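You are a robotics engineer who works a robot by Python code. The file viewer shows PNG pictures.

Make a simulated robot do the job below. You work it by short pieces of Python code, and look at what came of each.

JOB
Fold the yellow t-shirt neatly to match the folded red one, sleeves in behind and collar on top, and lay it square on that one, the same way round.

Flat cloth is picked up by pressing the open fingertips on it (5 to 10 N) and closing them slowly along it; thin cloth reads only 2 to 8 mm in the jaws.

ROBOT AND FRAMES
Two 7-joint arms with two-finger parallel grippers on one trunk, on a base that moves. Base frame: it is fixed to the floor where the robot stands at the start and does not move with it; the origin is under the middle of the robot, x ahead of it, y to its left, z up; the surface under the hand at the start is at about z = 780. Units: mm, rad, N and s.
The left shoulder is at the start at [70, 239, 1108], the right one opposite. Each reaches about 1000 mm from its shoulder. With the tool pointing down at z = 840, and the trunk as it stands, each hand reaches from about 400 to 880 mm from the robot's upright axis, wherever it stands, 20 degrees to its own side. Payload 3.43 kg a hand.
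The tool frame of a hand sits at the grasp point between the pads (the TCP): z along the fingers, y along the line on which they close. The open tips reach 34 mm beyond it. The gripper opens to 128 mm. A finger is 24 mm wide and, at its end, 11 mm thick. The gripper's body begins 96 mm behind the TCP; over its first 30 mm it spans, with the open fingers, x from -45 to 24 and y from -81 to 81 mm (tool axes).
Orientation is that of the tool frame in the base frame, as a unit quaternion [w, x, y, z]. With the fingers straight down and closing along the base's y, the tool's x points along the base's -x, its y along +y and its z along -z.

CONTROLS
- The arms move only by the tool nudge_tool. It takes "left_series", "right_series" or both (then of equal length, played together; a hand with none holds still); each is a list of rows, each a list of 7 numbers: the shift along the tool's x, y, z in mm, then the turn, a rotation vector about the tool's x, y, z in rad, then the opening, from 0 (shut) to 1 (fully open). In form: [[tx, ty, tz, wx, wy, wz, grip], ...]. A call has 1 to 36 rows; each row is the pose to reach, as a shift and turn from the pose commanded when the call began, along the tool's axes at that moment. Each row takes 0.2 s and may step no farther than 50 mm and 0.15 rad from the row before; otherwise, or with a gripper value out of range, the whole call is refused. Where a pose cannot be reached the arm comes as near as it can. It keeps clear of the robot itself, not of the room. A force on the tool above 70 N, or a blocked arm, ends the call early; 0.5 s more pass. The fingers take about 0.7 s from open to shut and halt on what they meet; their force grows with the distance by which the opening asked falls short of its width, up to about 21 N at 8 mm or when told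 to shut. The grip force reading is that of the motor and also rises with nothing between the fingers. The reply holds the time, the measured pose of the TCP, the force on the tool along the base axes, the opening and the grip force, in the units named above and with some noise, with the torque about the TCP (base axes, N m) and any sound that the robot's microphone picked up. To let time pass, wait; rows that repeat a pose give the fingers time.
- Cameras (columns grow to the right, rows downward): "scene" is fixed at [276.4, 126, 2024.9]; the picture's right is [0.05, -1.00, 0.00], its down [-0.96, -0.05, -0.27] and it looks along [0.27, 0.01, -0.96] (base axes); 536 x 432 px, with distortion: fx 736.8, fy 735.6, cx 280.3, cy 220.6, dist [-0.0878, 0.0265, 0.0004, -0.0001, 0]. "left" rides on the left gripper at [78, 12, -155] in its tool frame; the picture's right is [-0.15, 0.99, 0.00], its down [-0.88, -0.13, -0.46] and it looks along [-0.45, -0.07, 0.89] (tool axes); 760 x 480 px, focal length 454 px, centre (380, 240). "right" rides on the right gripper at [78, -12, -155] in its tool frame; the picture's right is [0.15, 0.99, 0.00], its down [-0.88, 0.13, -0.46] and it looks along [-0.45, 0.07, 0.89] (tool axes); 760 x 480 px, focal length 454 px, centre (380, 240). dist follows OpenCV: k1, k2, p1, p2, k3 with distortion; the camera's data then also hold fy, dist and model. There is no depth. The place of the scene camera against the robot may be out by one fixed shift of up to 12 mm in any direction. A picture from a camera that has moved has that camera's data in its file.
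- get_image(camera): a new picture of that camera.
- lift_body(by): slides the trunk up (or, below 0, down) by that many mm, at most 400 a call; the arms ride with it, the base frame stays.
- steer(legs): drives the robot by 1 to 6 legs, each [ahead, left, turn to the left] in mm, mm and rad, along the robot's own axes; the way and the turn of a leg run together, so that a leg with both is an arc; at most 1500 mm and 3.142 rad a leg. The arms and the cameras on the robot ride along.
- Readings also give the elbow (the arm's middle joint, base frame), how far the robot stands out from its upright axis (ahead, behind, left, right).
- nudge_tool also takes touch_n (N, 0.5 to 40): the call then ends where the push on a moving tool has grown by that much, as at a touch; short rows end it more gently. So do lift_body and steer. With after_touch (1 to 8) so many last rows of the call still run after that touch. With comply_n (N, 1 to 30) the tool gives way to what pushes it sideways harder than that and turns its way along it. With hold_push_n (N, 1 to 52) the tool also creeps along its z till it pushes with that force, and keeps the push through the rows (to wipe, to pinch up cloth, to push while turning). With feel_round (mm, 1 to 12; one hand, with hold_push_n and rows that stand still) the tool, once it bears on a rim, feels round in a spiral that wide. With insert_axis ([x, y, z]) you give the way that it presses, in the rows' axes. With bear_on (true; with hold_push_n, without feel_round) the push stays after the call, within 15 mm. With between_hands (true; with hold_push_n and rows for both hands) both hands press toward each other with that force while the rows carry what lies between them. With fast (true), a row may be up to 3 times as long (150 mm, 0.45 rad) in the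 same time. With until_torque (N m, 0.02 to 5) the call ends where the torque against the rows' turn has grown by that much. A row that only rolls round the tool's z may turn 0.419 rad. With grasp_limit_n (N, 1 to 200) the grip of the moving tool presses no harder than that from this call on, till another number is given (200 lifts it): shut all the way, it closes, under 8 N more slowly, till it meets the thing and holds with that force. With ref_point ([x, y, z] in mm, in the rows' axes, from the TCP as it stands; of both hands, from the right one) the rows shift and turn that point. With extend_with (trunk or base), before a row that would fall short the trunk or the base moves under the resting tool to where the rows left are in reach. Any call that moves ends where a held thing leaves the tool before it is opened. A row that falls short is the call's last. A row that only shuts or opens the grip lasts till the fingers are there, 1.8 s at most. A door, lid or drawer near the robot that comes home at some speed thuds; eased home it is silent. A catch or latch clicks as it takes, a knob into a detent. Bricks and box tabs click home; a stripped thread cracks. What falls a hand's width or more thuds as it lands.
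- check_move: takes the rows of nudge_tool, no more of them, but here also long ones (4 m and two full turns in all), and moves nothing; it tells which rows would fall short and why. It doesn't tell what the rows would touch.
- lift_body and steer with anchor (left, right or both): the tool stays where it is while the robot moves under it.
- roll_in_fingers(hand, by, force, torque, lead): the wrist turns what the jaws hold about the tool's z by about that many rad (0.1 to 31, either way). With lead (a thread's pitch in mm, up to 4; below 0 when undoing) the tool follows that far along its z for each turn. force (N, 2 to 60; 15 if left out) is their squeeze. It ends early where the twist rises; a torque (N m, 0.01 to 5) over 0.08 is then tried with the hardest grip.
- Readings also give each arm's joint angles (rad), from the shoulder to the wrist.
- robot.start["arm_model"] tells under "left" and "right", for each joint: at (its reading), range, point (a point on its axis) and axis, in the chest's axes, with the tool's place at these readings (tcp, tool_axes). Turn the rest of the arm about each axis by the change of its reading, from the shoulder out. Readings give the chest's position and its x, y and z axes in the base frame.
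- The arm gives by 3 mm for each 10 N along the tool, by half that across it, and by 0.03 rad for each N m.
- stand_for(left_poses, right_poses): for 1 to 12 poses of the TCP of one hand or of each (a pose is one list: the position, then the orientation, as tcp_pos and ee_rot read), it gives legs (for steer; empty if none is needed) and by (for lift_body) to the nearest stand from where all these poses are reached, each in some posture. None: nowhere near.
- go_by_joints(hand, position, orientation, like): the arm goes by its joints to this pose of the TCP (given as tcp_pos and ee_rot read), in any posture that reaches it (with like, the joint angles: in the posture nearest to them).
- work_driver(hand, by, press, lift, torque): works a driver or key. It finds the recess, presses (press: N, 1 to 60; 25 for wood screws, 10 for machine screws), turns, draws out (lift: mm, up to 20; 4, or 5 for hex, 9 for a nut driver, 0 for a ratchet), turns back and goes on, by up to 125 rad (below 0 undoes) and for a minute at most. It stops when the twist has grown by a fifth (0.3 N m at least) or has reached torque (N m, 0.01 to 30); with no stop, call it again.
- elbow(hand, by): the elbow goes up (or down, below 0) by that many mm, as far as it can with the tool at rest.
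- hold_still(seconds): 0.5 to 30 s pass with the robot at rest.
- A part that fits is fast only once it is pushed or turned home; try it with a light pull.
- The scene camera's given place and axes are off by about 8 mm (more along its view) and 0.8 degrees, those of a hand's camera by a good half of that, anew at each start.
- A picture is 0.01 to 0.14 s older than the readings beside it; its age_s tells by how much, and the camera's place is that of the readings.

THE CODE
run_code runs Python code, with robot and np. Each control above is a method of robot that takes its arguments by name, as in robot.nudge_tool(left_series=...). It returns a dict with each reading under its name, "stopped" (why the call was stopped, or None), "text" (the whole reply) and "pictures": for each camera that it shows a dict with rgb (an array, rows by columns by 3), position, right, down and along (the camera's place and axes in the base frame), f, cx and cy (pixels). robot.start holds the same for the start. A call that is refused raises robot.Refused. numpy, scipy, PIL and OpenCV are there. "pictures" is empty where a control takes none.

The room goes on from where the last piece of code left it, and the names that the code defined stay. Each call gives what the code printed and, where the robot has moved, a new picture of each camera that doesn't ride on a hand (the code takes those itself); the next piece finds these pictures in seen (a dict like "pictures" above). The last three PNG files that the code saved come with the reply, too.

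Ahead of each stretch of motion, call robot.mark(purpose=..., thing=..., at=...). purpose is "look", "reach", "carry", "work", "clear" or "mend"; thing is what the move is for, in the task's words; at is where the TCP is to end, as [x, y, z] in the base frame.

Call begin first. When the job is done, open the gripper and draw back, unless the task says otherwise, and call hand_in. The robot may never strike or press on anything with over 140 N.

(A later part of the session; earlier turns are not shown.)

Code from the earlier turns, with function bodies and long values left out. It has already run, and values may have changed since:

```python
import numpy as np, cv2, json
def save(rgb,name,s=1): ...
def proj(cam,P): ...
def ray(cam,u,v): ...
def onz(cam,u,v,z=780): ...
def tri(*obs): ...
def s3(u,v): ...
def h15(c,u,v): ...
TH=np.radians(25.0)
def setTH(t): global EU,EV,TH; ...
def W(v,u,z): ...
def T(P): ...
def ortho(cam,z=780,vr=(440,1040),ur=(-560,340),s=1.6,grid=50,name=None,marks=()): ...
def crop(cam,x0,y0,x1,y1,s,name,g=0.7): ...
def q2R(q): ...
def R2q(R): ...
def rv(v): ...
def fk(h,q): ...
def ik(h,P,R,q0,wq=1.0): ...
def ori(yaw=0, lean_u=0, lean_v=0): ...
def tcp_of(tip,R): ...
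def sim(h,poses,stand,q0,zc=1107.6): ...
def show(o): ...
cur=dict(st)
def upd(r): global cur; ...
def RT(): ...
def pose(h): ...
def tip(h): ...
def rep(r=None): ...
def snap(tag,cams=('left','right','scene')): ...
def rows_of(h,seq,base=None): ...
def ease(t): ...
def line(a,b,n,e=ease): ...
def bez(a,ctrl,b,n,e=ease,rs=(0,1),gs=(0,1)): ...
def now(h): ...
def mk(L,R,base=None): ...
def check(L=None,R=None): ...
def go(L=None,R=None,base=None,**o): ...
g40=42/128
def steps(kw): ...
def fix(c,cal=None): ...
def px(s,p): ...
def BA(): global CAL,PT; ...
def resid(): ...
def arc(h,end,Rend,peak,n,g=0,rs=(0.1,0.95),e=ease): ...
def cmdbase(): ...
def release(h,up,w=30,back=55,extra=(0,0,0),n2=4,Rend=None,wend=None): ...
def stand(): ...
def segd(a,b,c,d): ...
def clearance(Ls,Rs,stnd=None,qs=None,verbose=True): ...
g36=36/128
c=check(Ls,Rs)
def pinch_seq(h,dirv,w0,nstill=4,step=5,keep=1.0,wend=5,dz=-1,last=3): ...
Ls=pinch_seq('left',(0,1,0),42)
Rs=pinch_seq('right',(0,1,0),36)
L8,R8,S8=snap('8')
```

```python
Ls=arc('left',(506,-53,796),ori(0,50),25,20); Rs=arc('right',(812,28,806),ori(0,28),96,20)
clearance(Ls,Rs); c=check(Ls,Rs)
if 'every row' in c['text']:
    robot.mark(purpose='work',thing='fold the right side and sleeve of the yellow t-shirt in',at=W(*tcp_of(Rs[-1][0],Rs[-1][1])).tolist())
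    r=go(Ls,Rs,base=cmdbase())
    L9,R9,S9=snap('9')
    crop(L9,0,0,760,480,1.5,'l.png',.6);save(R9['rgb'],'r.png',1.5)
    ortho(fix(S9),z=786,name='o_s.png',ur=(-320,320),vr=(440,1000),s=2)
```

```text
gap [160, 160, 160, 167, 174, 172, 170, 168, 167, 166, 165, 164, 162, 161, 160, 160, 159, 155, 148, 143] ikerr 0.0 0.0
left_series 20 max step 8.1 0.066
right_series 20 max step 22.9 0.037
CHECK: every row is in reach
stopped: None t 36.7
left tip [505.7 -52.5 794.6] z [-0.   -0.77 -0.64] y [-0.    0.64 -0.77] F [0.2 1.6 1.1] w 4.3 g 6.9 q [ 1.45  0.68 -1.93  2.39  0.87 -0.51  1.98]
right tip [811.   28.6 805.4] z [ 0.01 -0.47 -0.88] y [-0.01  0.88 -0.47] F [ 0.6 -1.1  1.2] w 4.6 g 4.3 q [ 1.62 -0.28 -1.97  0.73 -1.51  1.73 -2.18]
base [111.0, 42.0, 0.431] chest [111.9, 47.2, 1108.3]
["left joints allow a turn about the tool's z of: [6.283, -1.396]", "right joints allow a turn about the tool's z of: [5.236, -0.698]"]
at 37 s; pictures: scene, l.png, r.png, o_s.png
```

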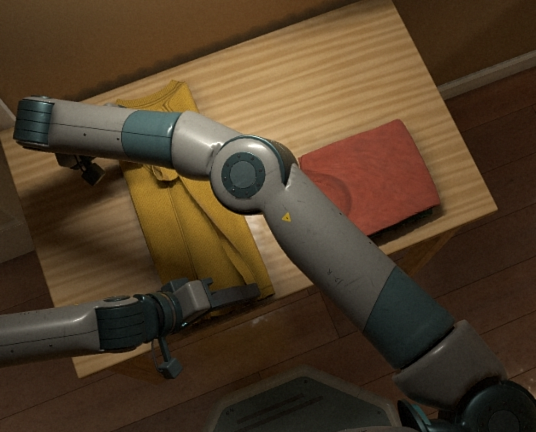

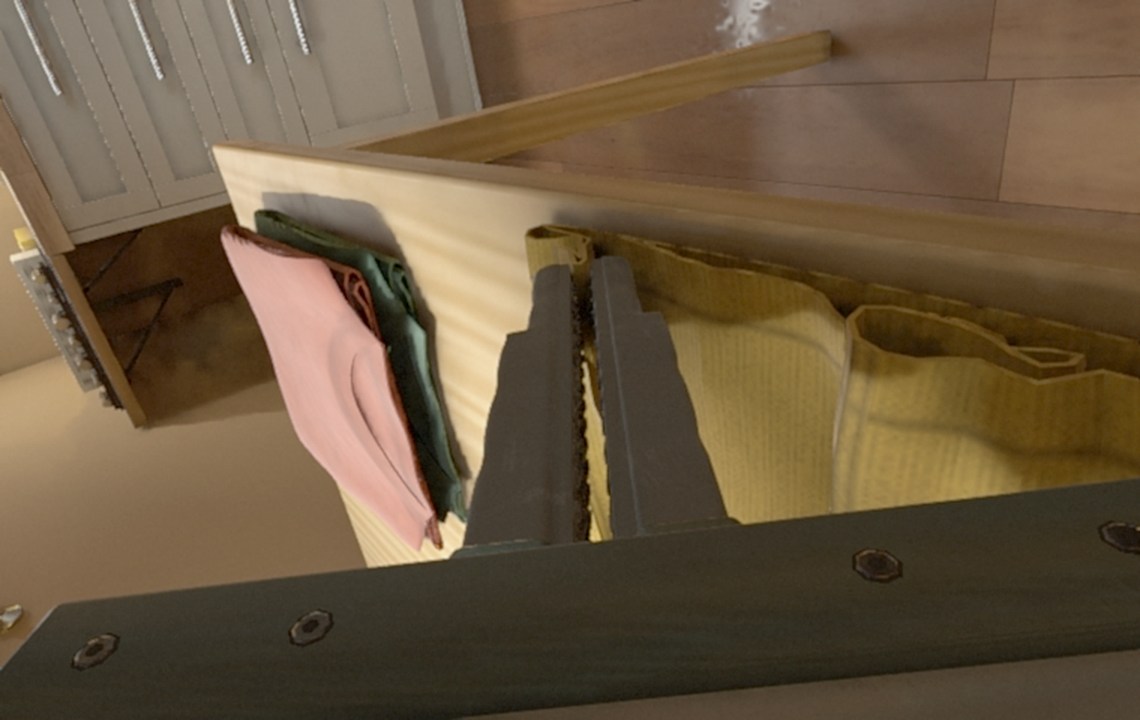

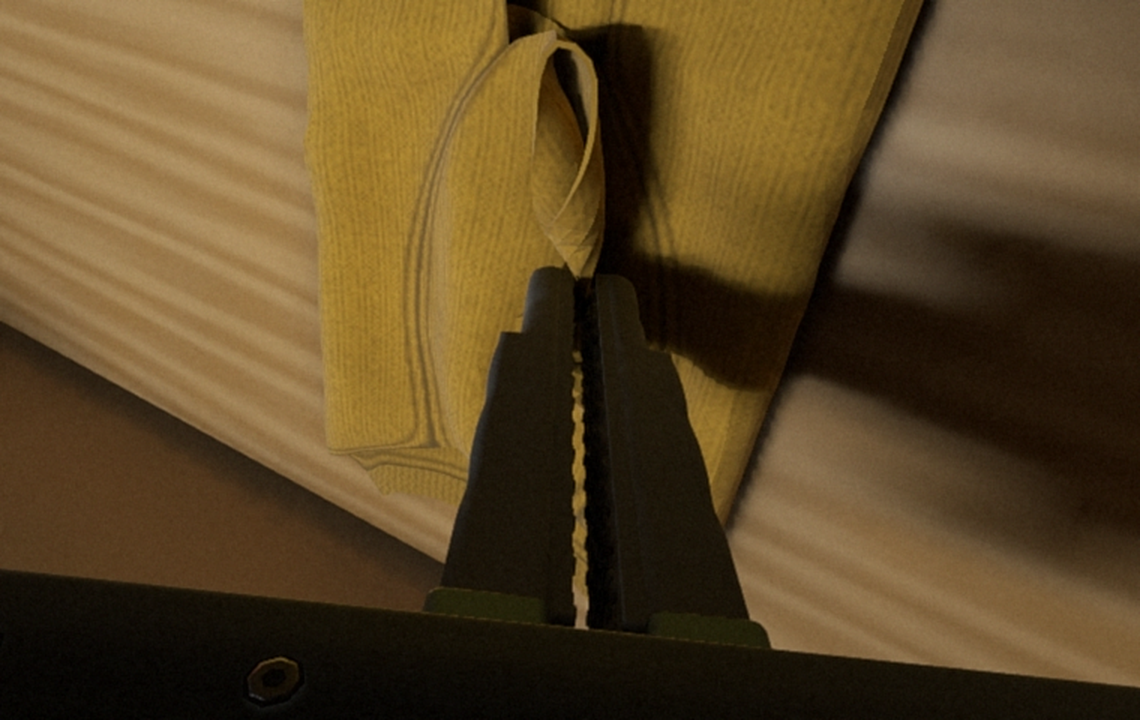

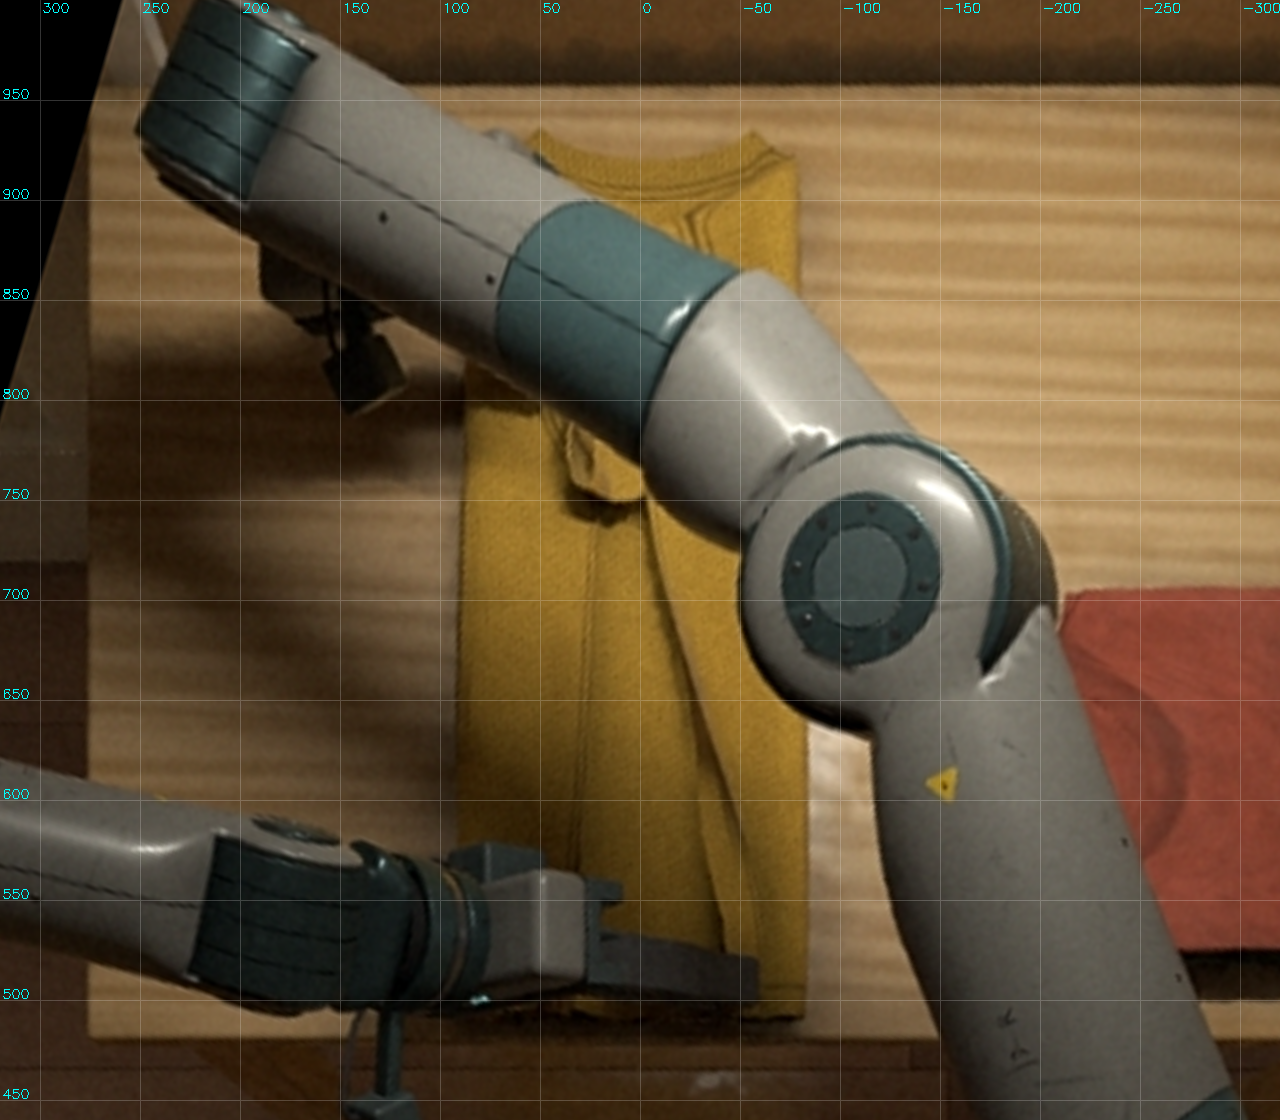

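```python
ortho(fix(R9),z=787,vr=(700,960),ur=(-140,140),s=4,grid=20,name='o_r.png')
ortho(fix(S9),z=787,vr=(460,960),ur=(-140,140),s=2.5,grid=20,name='o_s.png')
crop(L9,120,80,760,400,2.3,'c1.png',.6)
```

```text
at 37 s; pictures: o_r.png, o_s.png, c1.png
```

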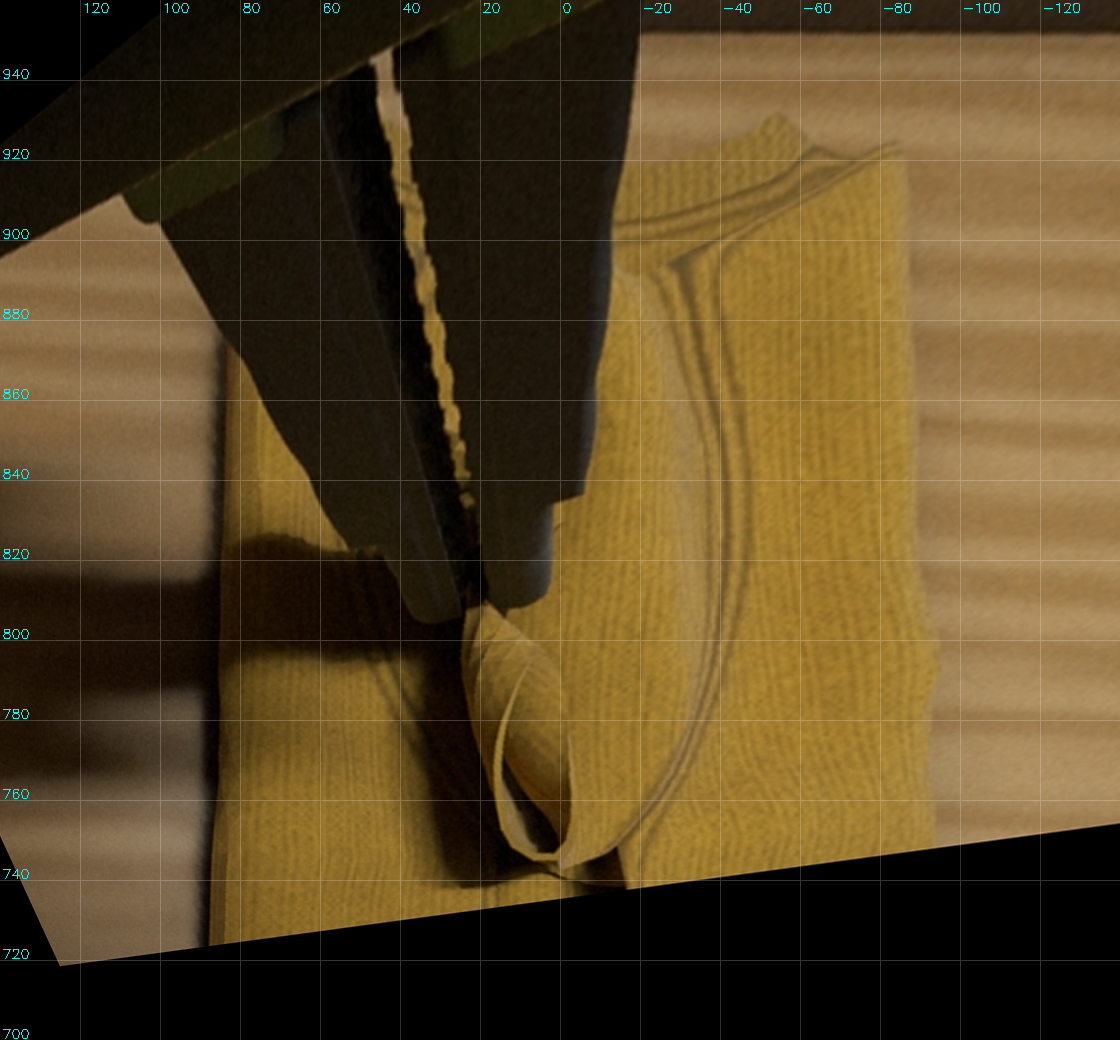

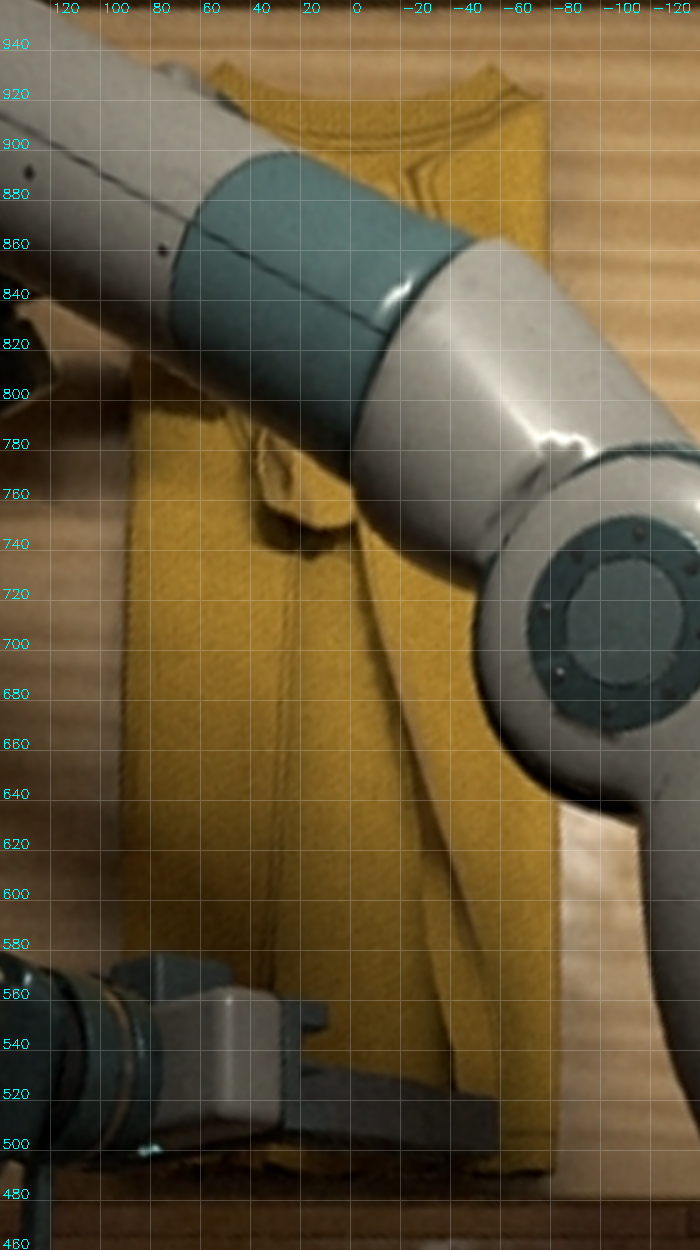

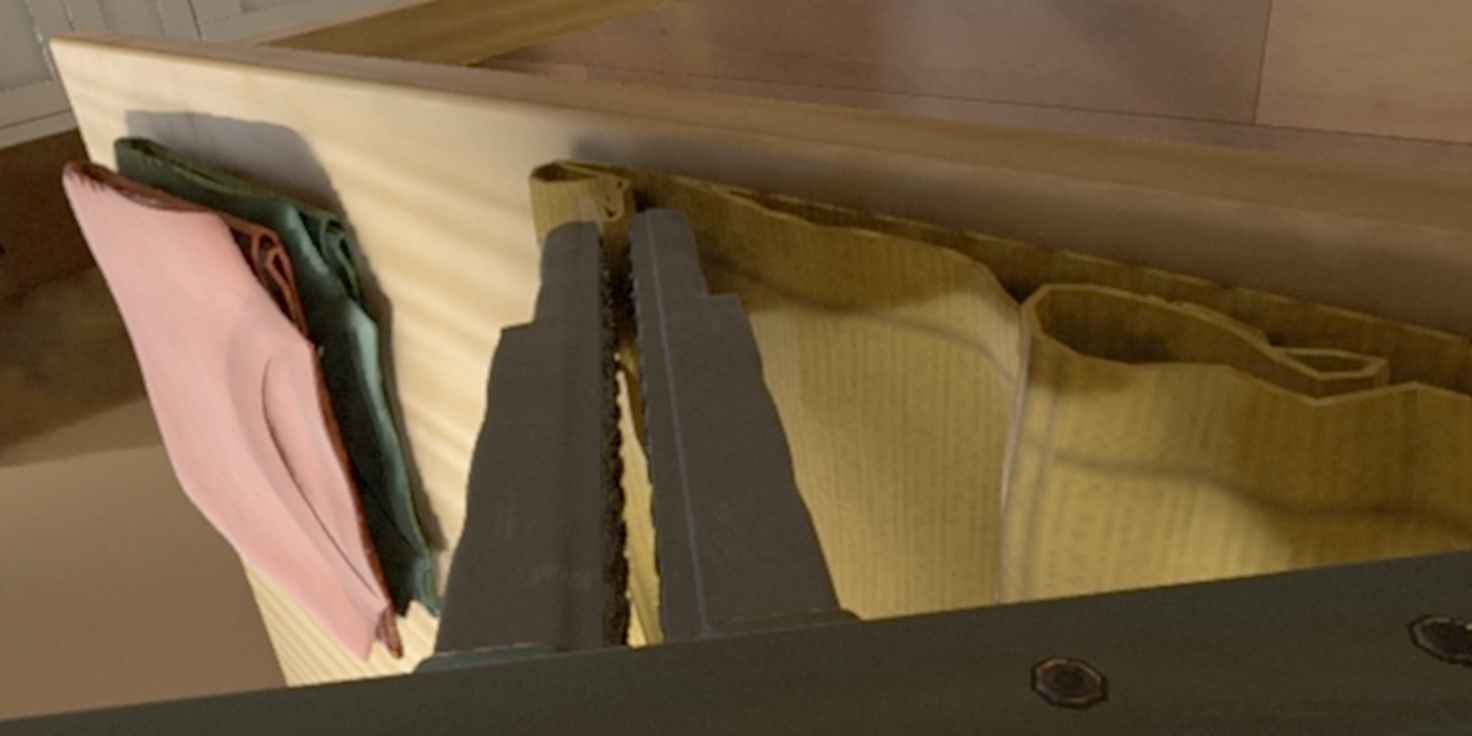

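```python
Ls=arc('left',(506,-55,795),ori(0,50),2,6); Rs=arc('right',(811,11,806),ori(0,32),9,6)
c=check(Ls,Rs)
if 'every row' in c['text']:
    r=go(Ls,Rs)
    L10,R10,S10=snap('10')
    ortho(fix(R10),z=795,vr=(700,960),ur=(-140,140),s=4,grid=20,name='o_r.png')
    ortho(fix(S10),z=787,vr=(460,960),ur=(-140,140),s=2.5,grid=20,name='o_s.png')
```

```text
left_series 6 max step 1.1 0.0
right_series 6 max step 5.1 0.018
CHECK: every row is in reach
stopped: None t 38.4
left tip [506.  -54.9 795.6] z [-0.   -0.77 -0.64] y [-0.    0.64 -0.77] F [0.2 1.  1.2] w 4.3 g 6.1 q [ 1.45  0.67 -1.92  2.39  0.87 -0.52  1.98]
right tip [810.4  11.3 806.3] z [-0.   -0.53 -0.85] y [-0.    0.85 -0.53] F [ 0.9 -0.6  1.6] w 4.3 g 4.4 q [ 1.61 -0.29 -2.    0.71 -1.52  1.77 -2.19]
base [111.0, 42.0, 0.431] chest [111.8, 47.4, 1108.3]
["left joints allow a turn about the tool's z of: [6.283, -1.396]", "right joints allow a turn about the tool's z of: [5.236, -0.698]"]
at 38 s; pictures: scene, o_r.png, o_s.png
```

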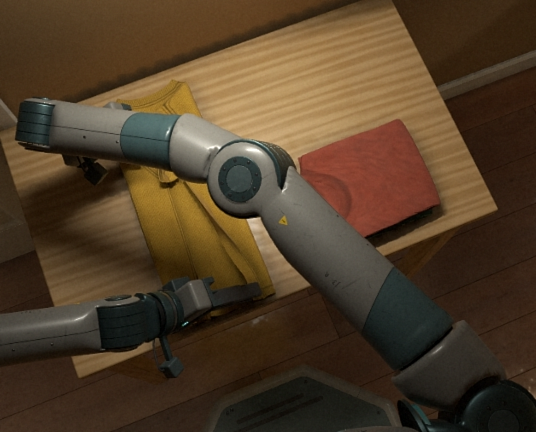

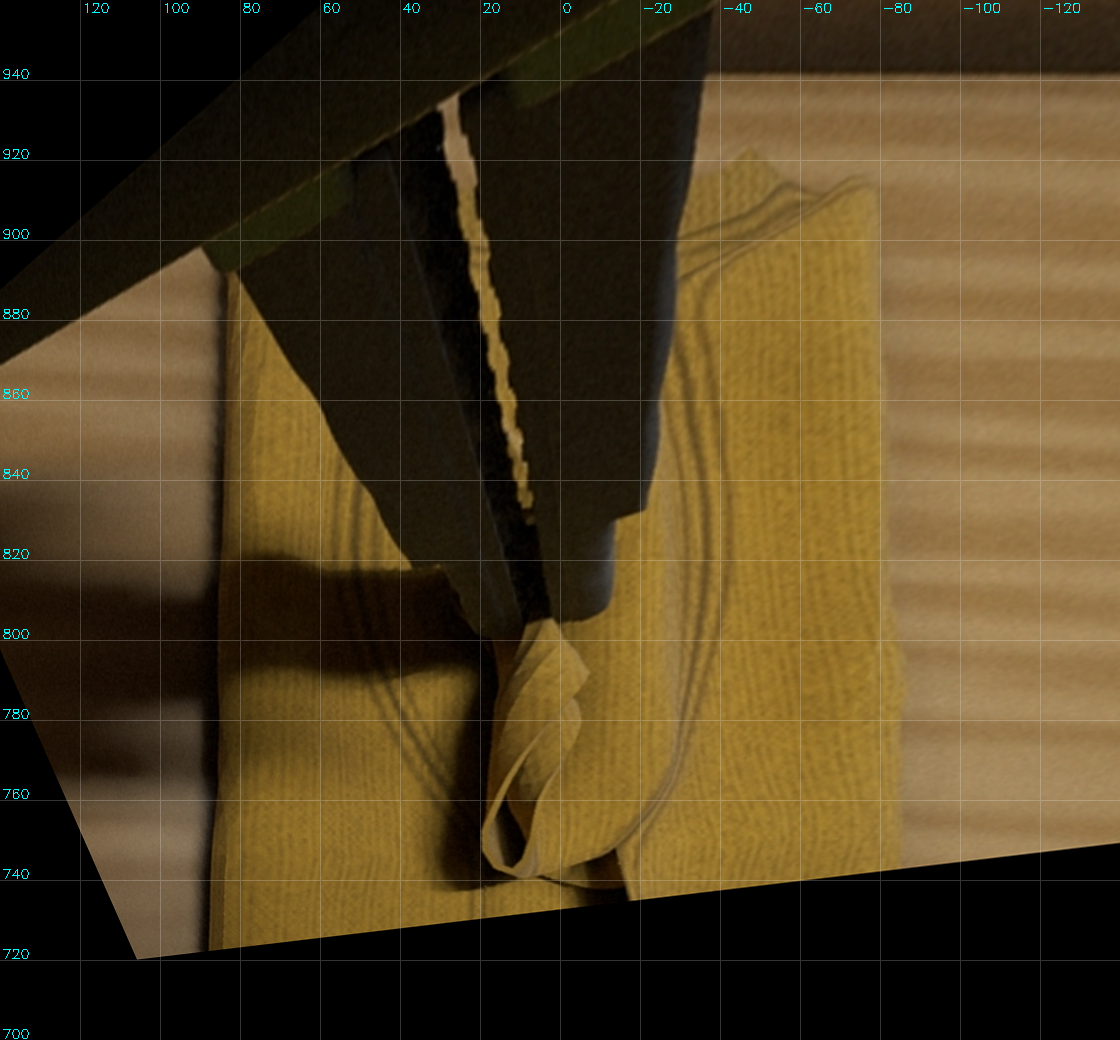

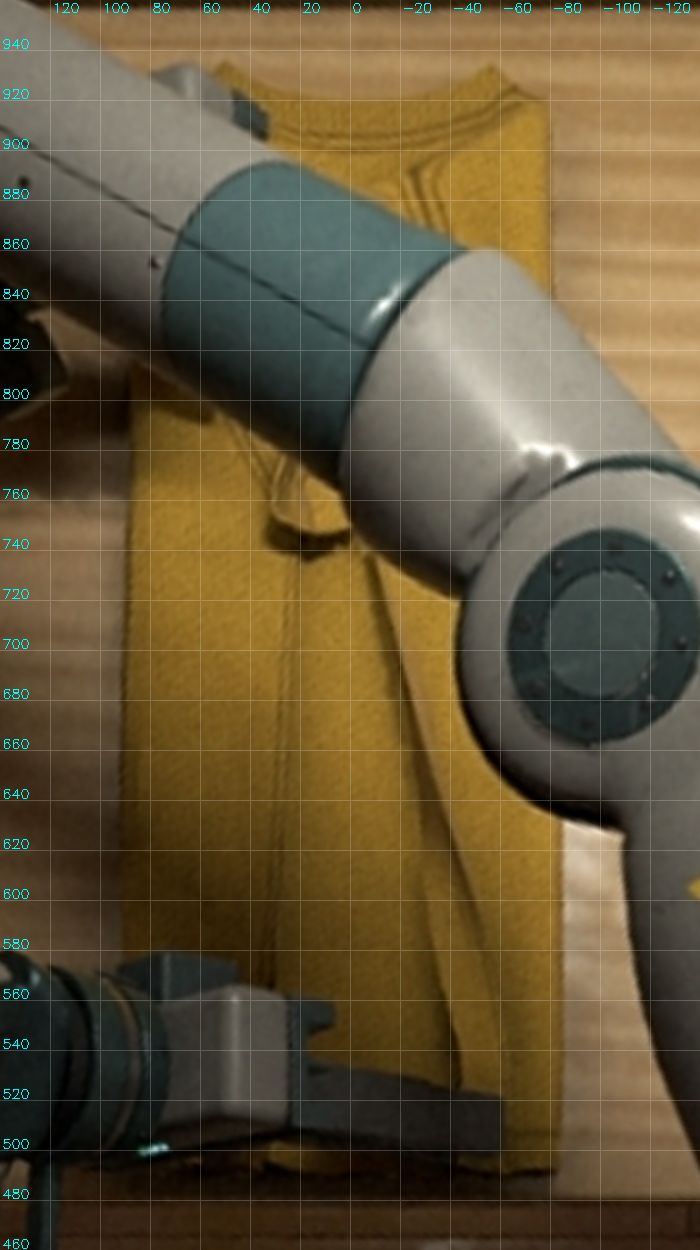

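```python
def release(h,up,w=30,back=55,extra=(0,0,0),n2=4,Rend=None,wend=None,start=None):
    t0,R,_=start or now(h); t0=np.array(t0,float); y=R[:,1]*(1 if R[:,1]@np.array(up,float)>0 else -1); s=[]
    s.append((t0+y*3,R,0))
    s.append((t0+y*(w-4)/4+y*2,R,(w/2)/128))
    s.append((t0+y*(w-4)/2-R[:,2]*2,R,w/128))
    s.append((t0+y*(w-4)/2-R[:,2]*7,R,w/128))
    s+=line(s[-1],(s[-1][0]-R[:,2]*back+np.array(extra,float),R if Rend is None else Rend,(wend or w)/128),n2,e=lambda t:t*(0.6+0.4*t))
    return s
a=line(now('right'),((811,26,804),ori(0,31),0),2); b=line(now('left'),((506,-54,795),ori(0,50),0),2)
Rs=a+release('right',(0,-1,1),w=36,back=55,extra=(0,0,0),Rend=ori(0,20),start=a[-1])
Ls=b+release('left',(0,-1,1),w=40,back=70,Rend=ori(0,36),start=b[-1],wend=60)
c=check(Ls,Rs)
if 'every row' in c['text']:
    robot.mark(purpose='clear',thing='right flap of the yellow t-shirt',at=W(*tcp_of(Rs[-1][0],Rs[-1][1])).tolist())
    r=go(Ls,Rs)
    L11,R11,S11=snap('11')
    crop(L11,0,0,760,480,1.5,'l.png',.6);save(R11['rgb'],'r.png',1.5)
    ortho(fix(S11),z=787,name='o_s.png',ur=(-320,320),vr=(440,1000),s=2)
```

```text
left_series 10 max step 22.4 0.079
right_series 10 max step 17.7 0.062
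CHECK: every row is in reach
stopped: None t 41.0
left tip [505.6  -6.2 857.8] z [ 0.   -0.59 -0.81] y [-0.    0.81 -0.59] F [ 0.1 -0.4  0.3] w 59.7 g 0.0 q [ 1.83  0.65 -1.98  2.47  1.27 -0.65  1.93]
right tip [811.   43.7 865.9] z [-0.   -0.34 -0.94] y [ 0.    0.94 -0.34] F [ 1.  -1.   0.2] w 36.3 g 0.1 q [ 1.72 -0.21 -1.86  0.83 -1.44  1.72 -2.15]
base [111.0, 42.0, 0.431] chest [112.1, 47.4, 1107.9]
["left joints allow a turn about the tool's z of: [6.109, -1.222]", "right joints allow a turn about the tool's z of: [5.236, -0.698]"]
at 41 s; pictures: scene, l.png, r.png, o_s.png
```

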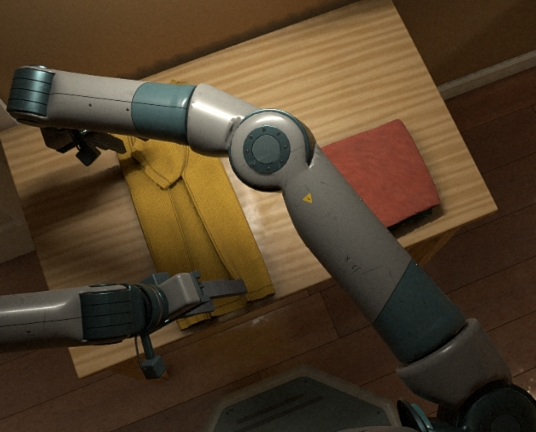

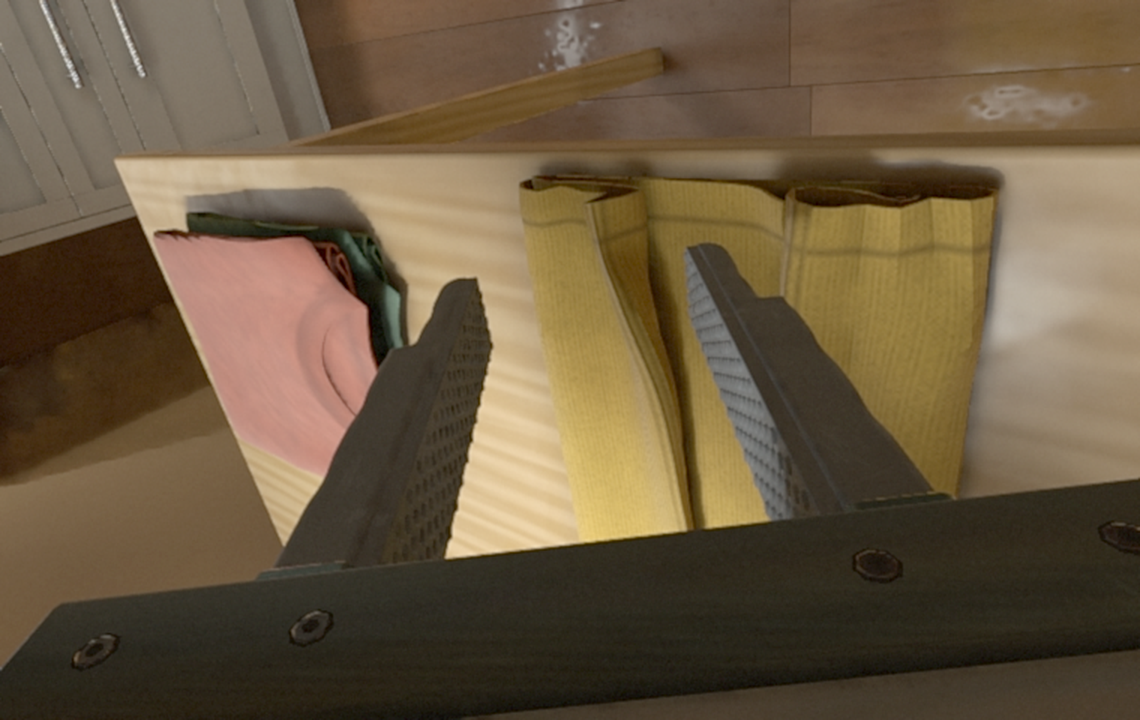

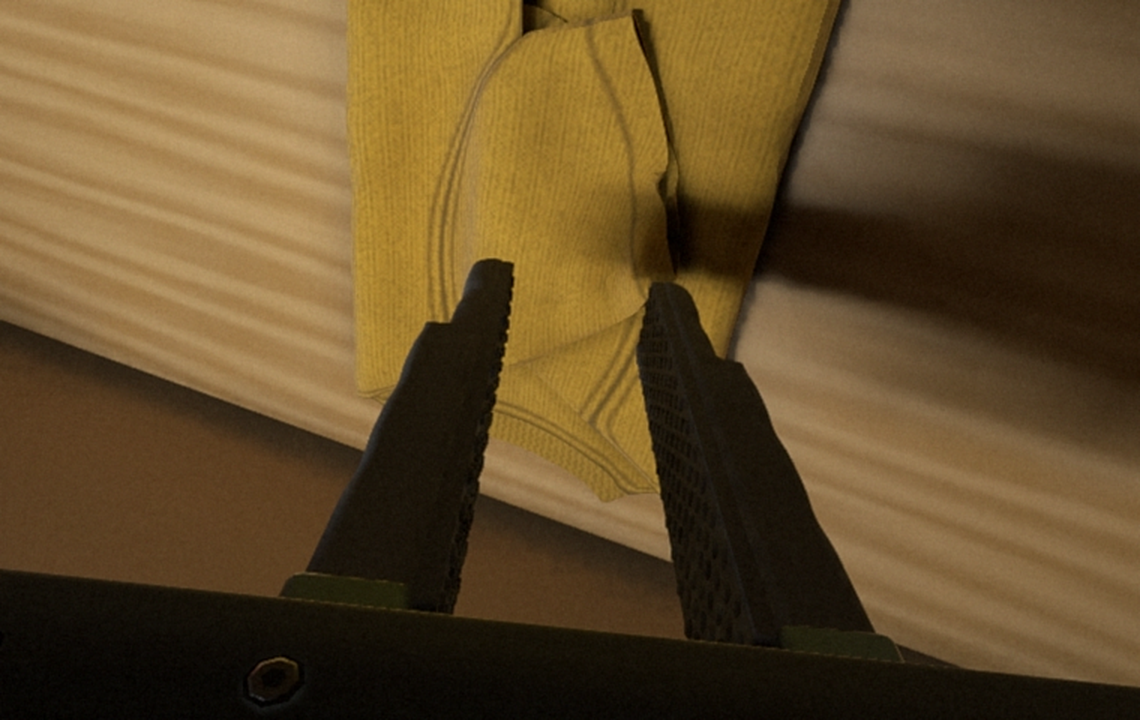

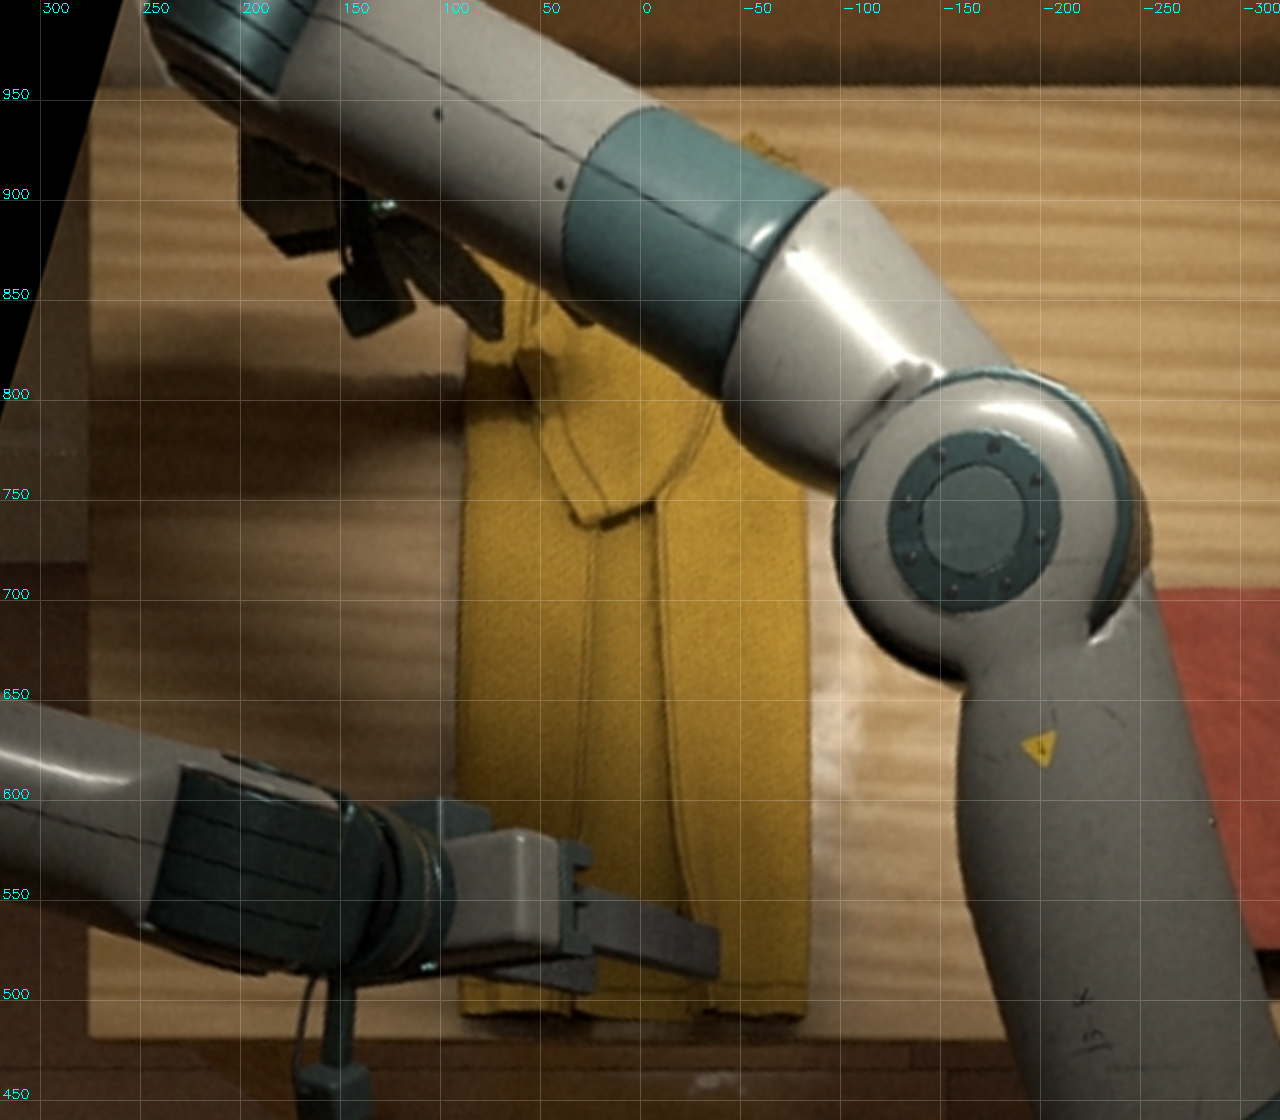

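```python
Ls=bez(now('left'),[(560,3,850)],((566,3,797),ori(),104/128),13,rs=(0,.85),gs=(0,.7))
Rs=bez(now('right'),[(820,-30,890)],((838,-72,860),ori(-90,-10),g36),13)
clearance(Ls,Rs); c=check(Ls,Rs)
```

```text
gap [147, 150, 155, 161, 165, 168, 171, 174, 175, 173, 172, 171, 171] ikerr 0.0 0.0
left_series 13 max step 9.0 0.074
right_series 13 max step 14.3 0.163
CHECK: every row is in reach
at 41 s; pictures: scene
```

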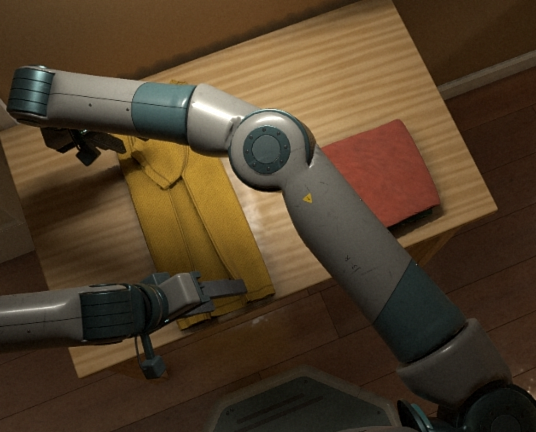

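```python
Ls=bez(now('left'),[(560,3,850)],((566,3,795),ori(),104/128),15,rs=(0,.85),gs=(0,.7))
Rs=bez(now('right'),[(820,-30,890)],((838,-72,860),ori(-90,-10),g36),15)
steps(mk(Ls,Rs))
robot.mark(purpose='reach',thing='yellow t-shirt, near its hem',at=W(566,3,820).tolist())
r=go(Ls,Rs)
L12,R12,S12=snap('12')
crop(L12,0,0,760,480,1.5,'l.png',.7);crop(R12,0,0,760,480,1.5,'r.png',.7)
ortho(fix(S12),z=787,name='o_s.png',ur=(-320,320),vr=(440,1000),s=2)
```

```text
left_series 15 max step 8.0 0.064
right_series 15 max step 12.4 0.142
stopped: None t 45.4
left tip [566.1   2.4 795.4] z [ 0. -0. -1.] y [-0.  1. -0.] F [-0.5  0.3  0.3] w 103.6 g 0.0 q [ 1.94  0.2  -2.11  2.11  1.67 -1.    1.8 ]
right tip [837.5 -72.6 859.6] z [ 0.    0.17 -0.99] y [ 1. -0.  0.] F [-0.3 -0.3 -1.2] w 36.3 g 0.0 q [ 1.73  0.34 -1.81  1.26 -1.26  1.3  -0.7 ]
base [111.0, 42.0, 0.431] chest [113.0, 45.6, 1107.0]
["left joints allow a turn about the tool's z of: [4.712, -1.222]", "right joints allow a turn about the tool's z of: [4.014, -2.269]"]
at 45 s; pictures: scene, l.png, r.png, o_s.png
```

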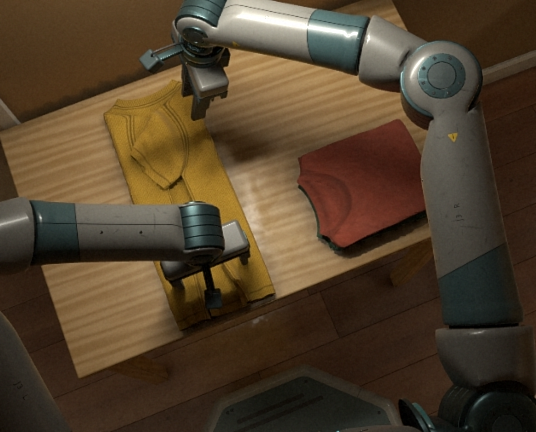

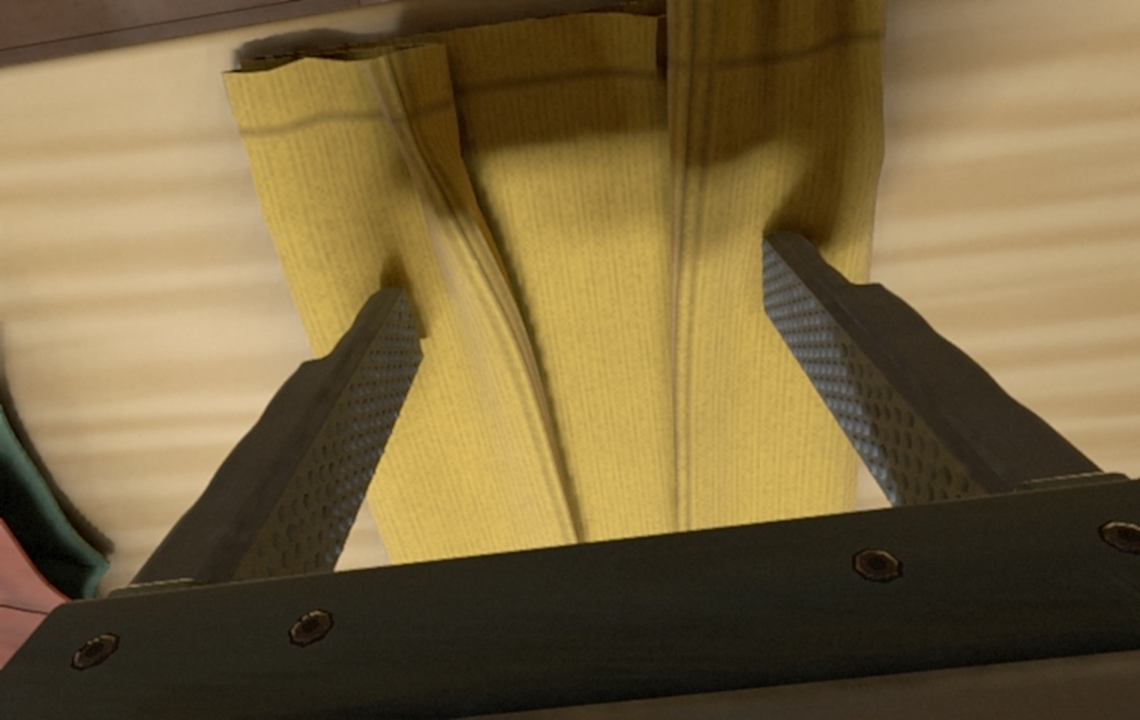

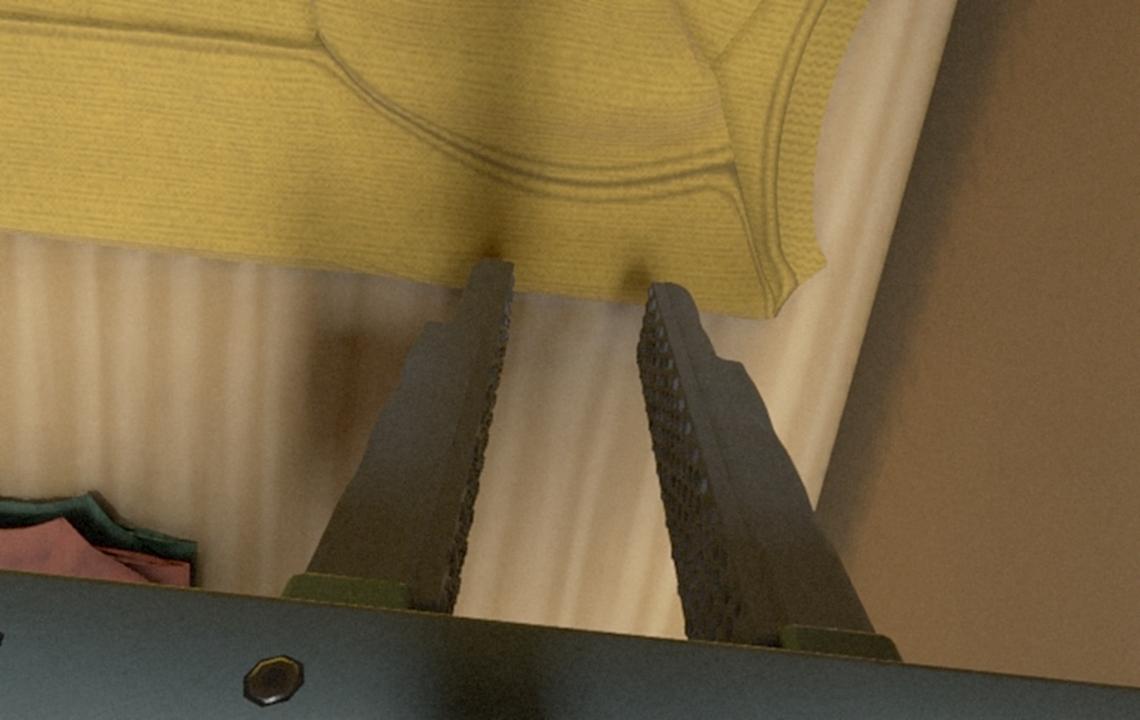

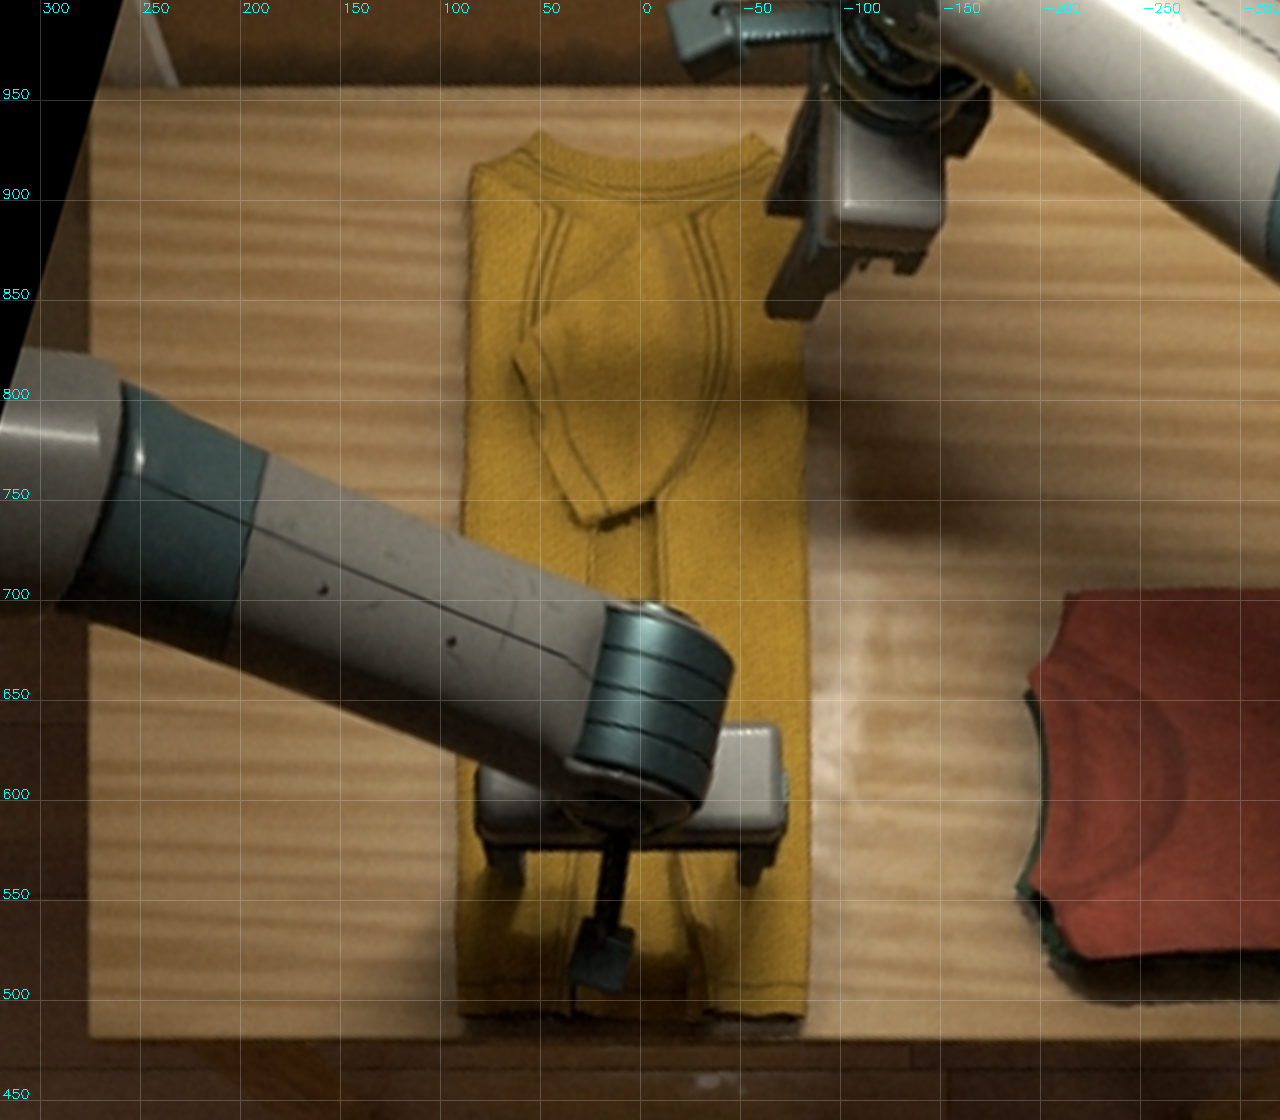

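```python
robot.mark(purpose='work',thing='slide the yellow t-shirt so its hem stands over the table edge',at=W(521,3,819).tolist())
t0,R,g=now('left'); a=(t0+np.array([0,0,-5]),R,g)
Ls=[a]*4+line(a,(a[0]+np.array([-45,0,0]),R,g),7)
r=go(Ls,None,hold_push_n=4)
L13,R13,S13=snap('13')
crop(L13,0,0,760,480,1.5,'l.png',.7)
ortho(fix(R13),z=790,vr=(700,960),ur=(-140,140),s=4,grid=20,name='o_r.png')
ortho(fix(S13),z=787,name='o_s.png',ur=(-320,320),vr=(400,960),s=2)
```

```text
stopped: None t 48.1
left tip [521.6   2.4 785.1] z [ 0.01  0.   -1.  ] y [-0.  1.  0.] F [0.9 0.  2.5] w 103.6 g 0.2 q [ 1.93  0.16 -2.11  2.23  1.57 -0.99  1.97]
right tip [837.8 -72.5 859.5] z [ 0.    0.17 -0.99] y [ 1. -0.  0.] F [-0.2 -0.  -1.1] w 36.3 g 0.1 q [ 1.73  0.34 -1.81  1.26 -1.26  1.3  -0.7 ]
base [111.0, 42.0, 0.431] chest [112.9, 45.5, 1107.0]
["left joints allow a turn about the tool's z of: [4.887, -1.047]"]
at 49 s; pictures: scene, l.png, o_r.png, o_s.png
```

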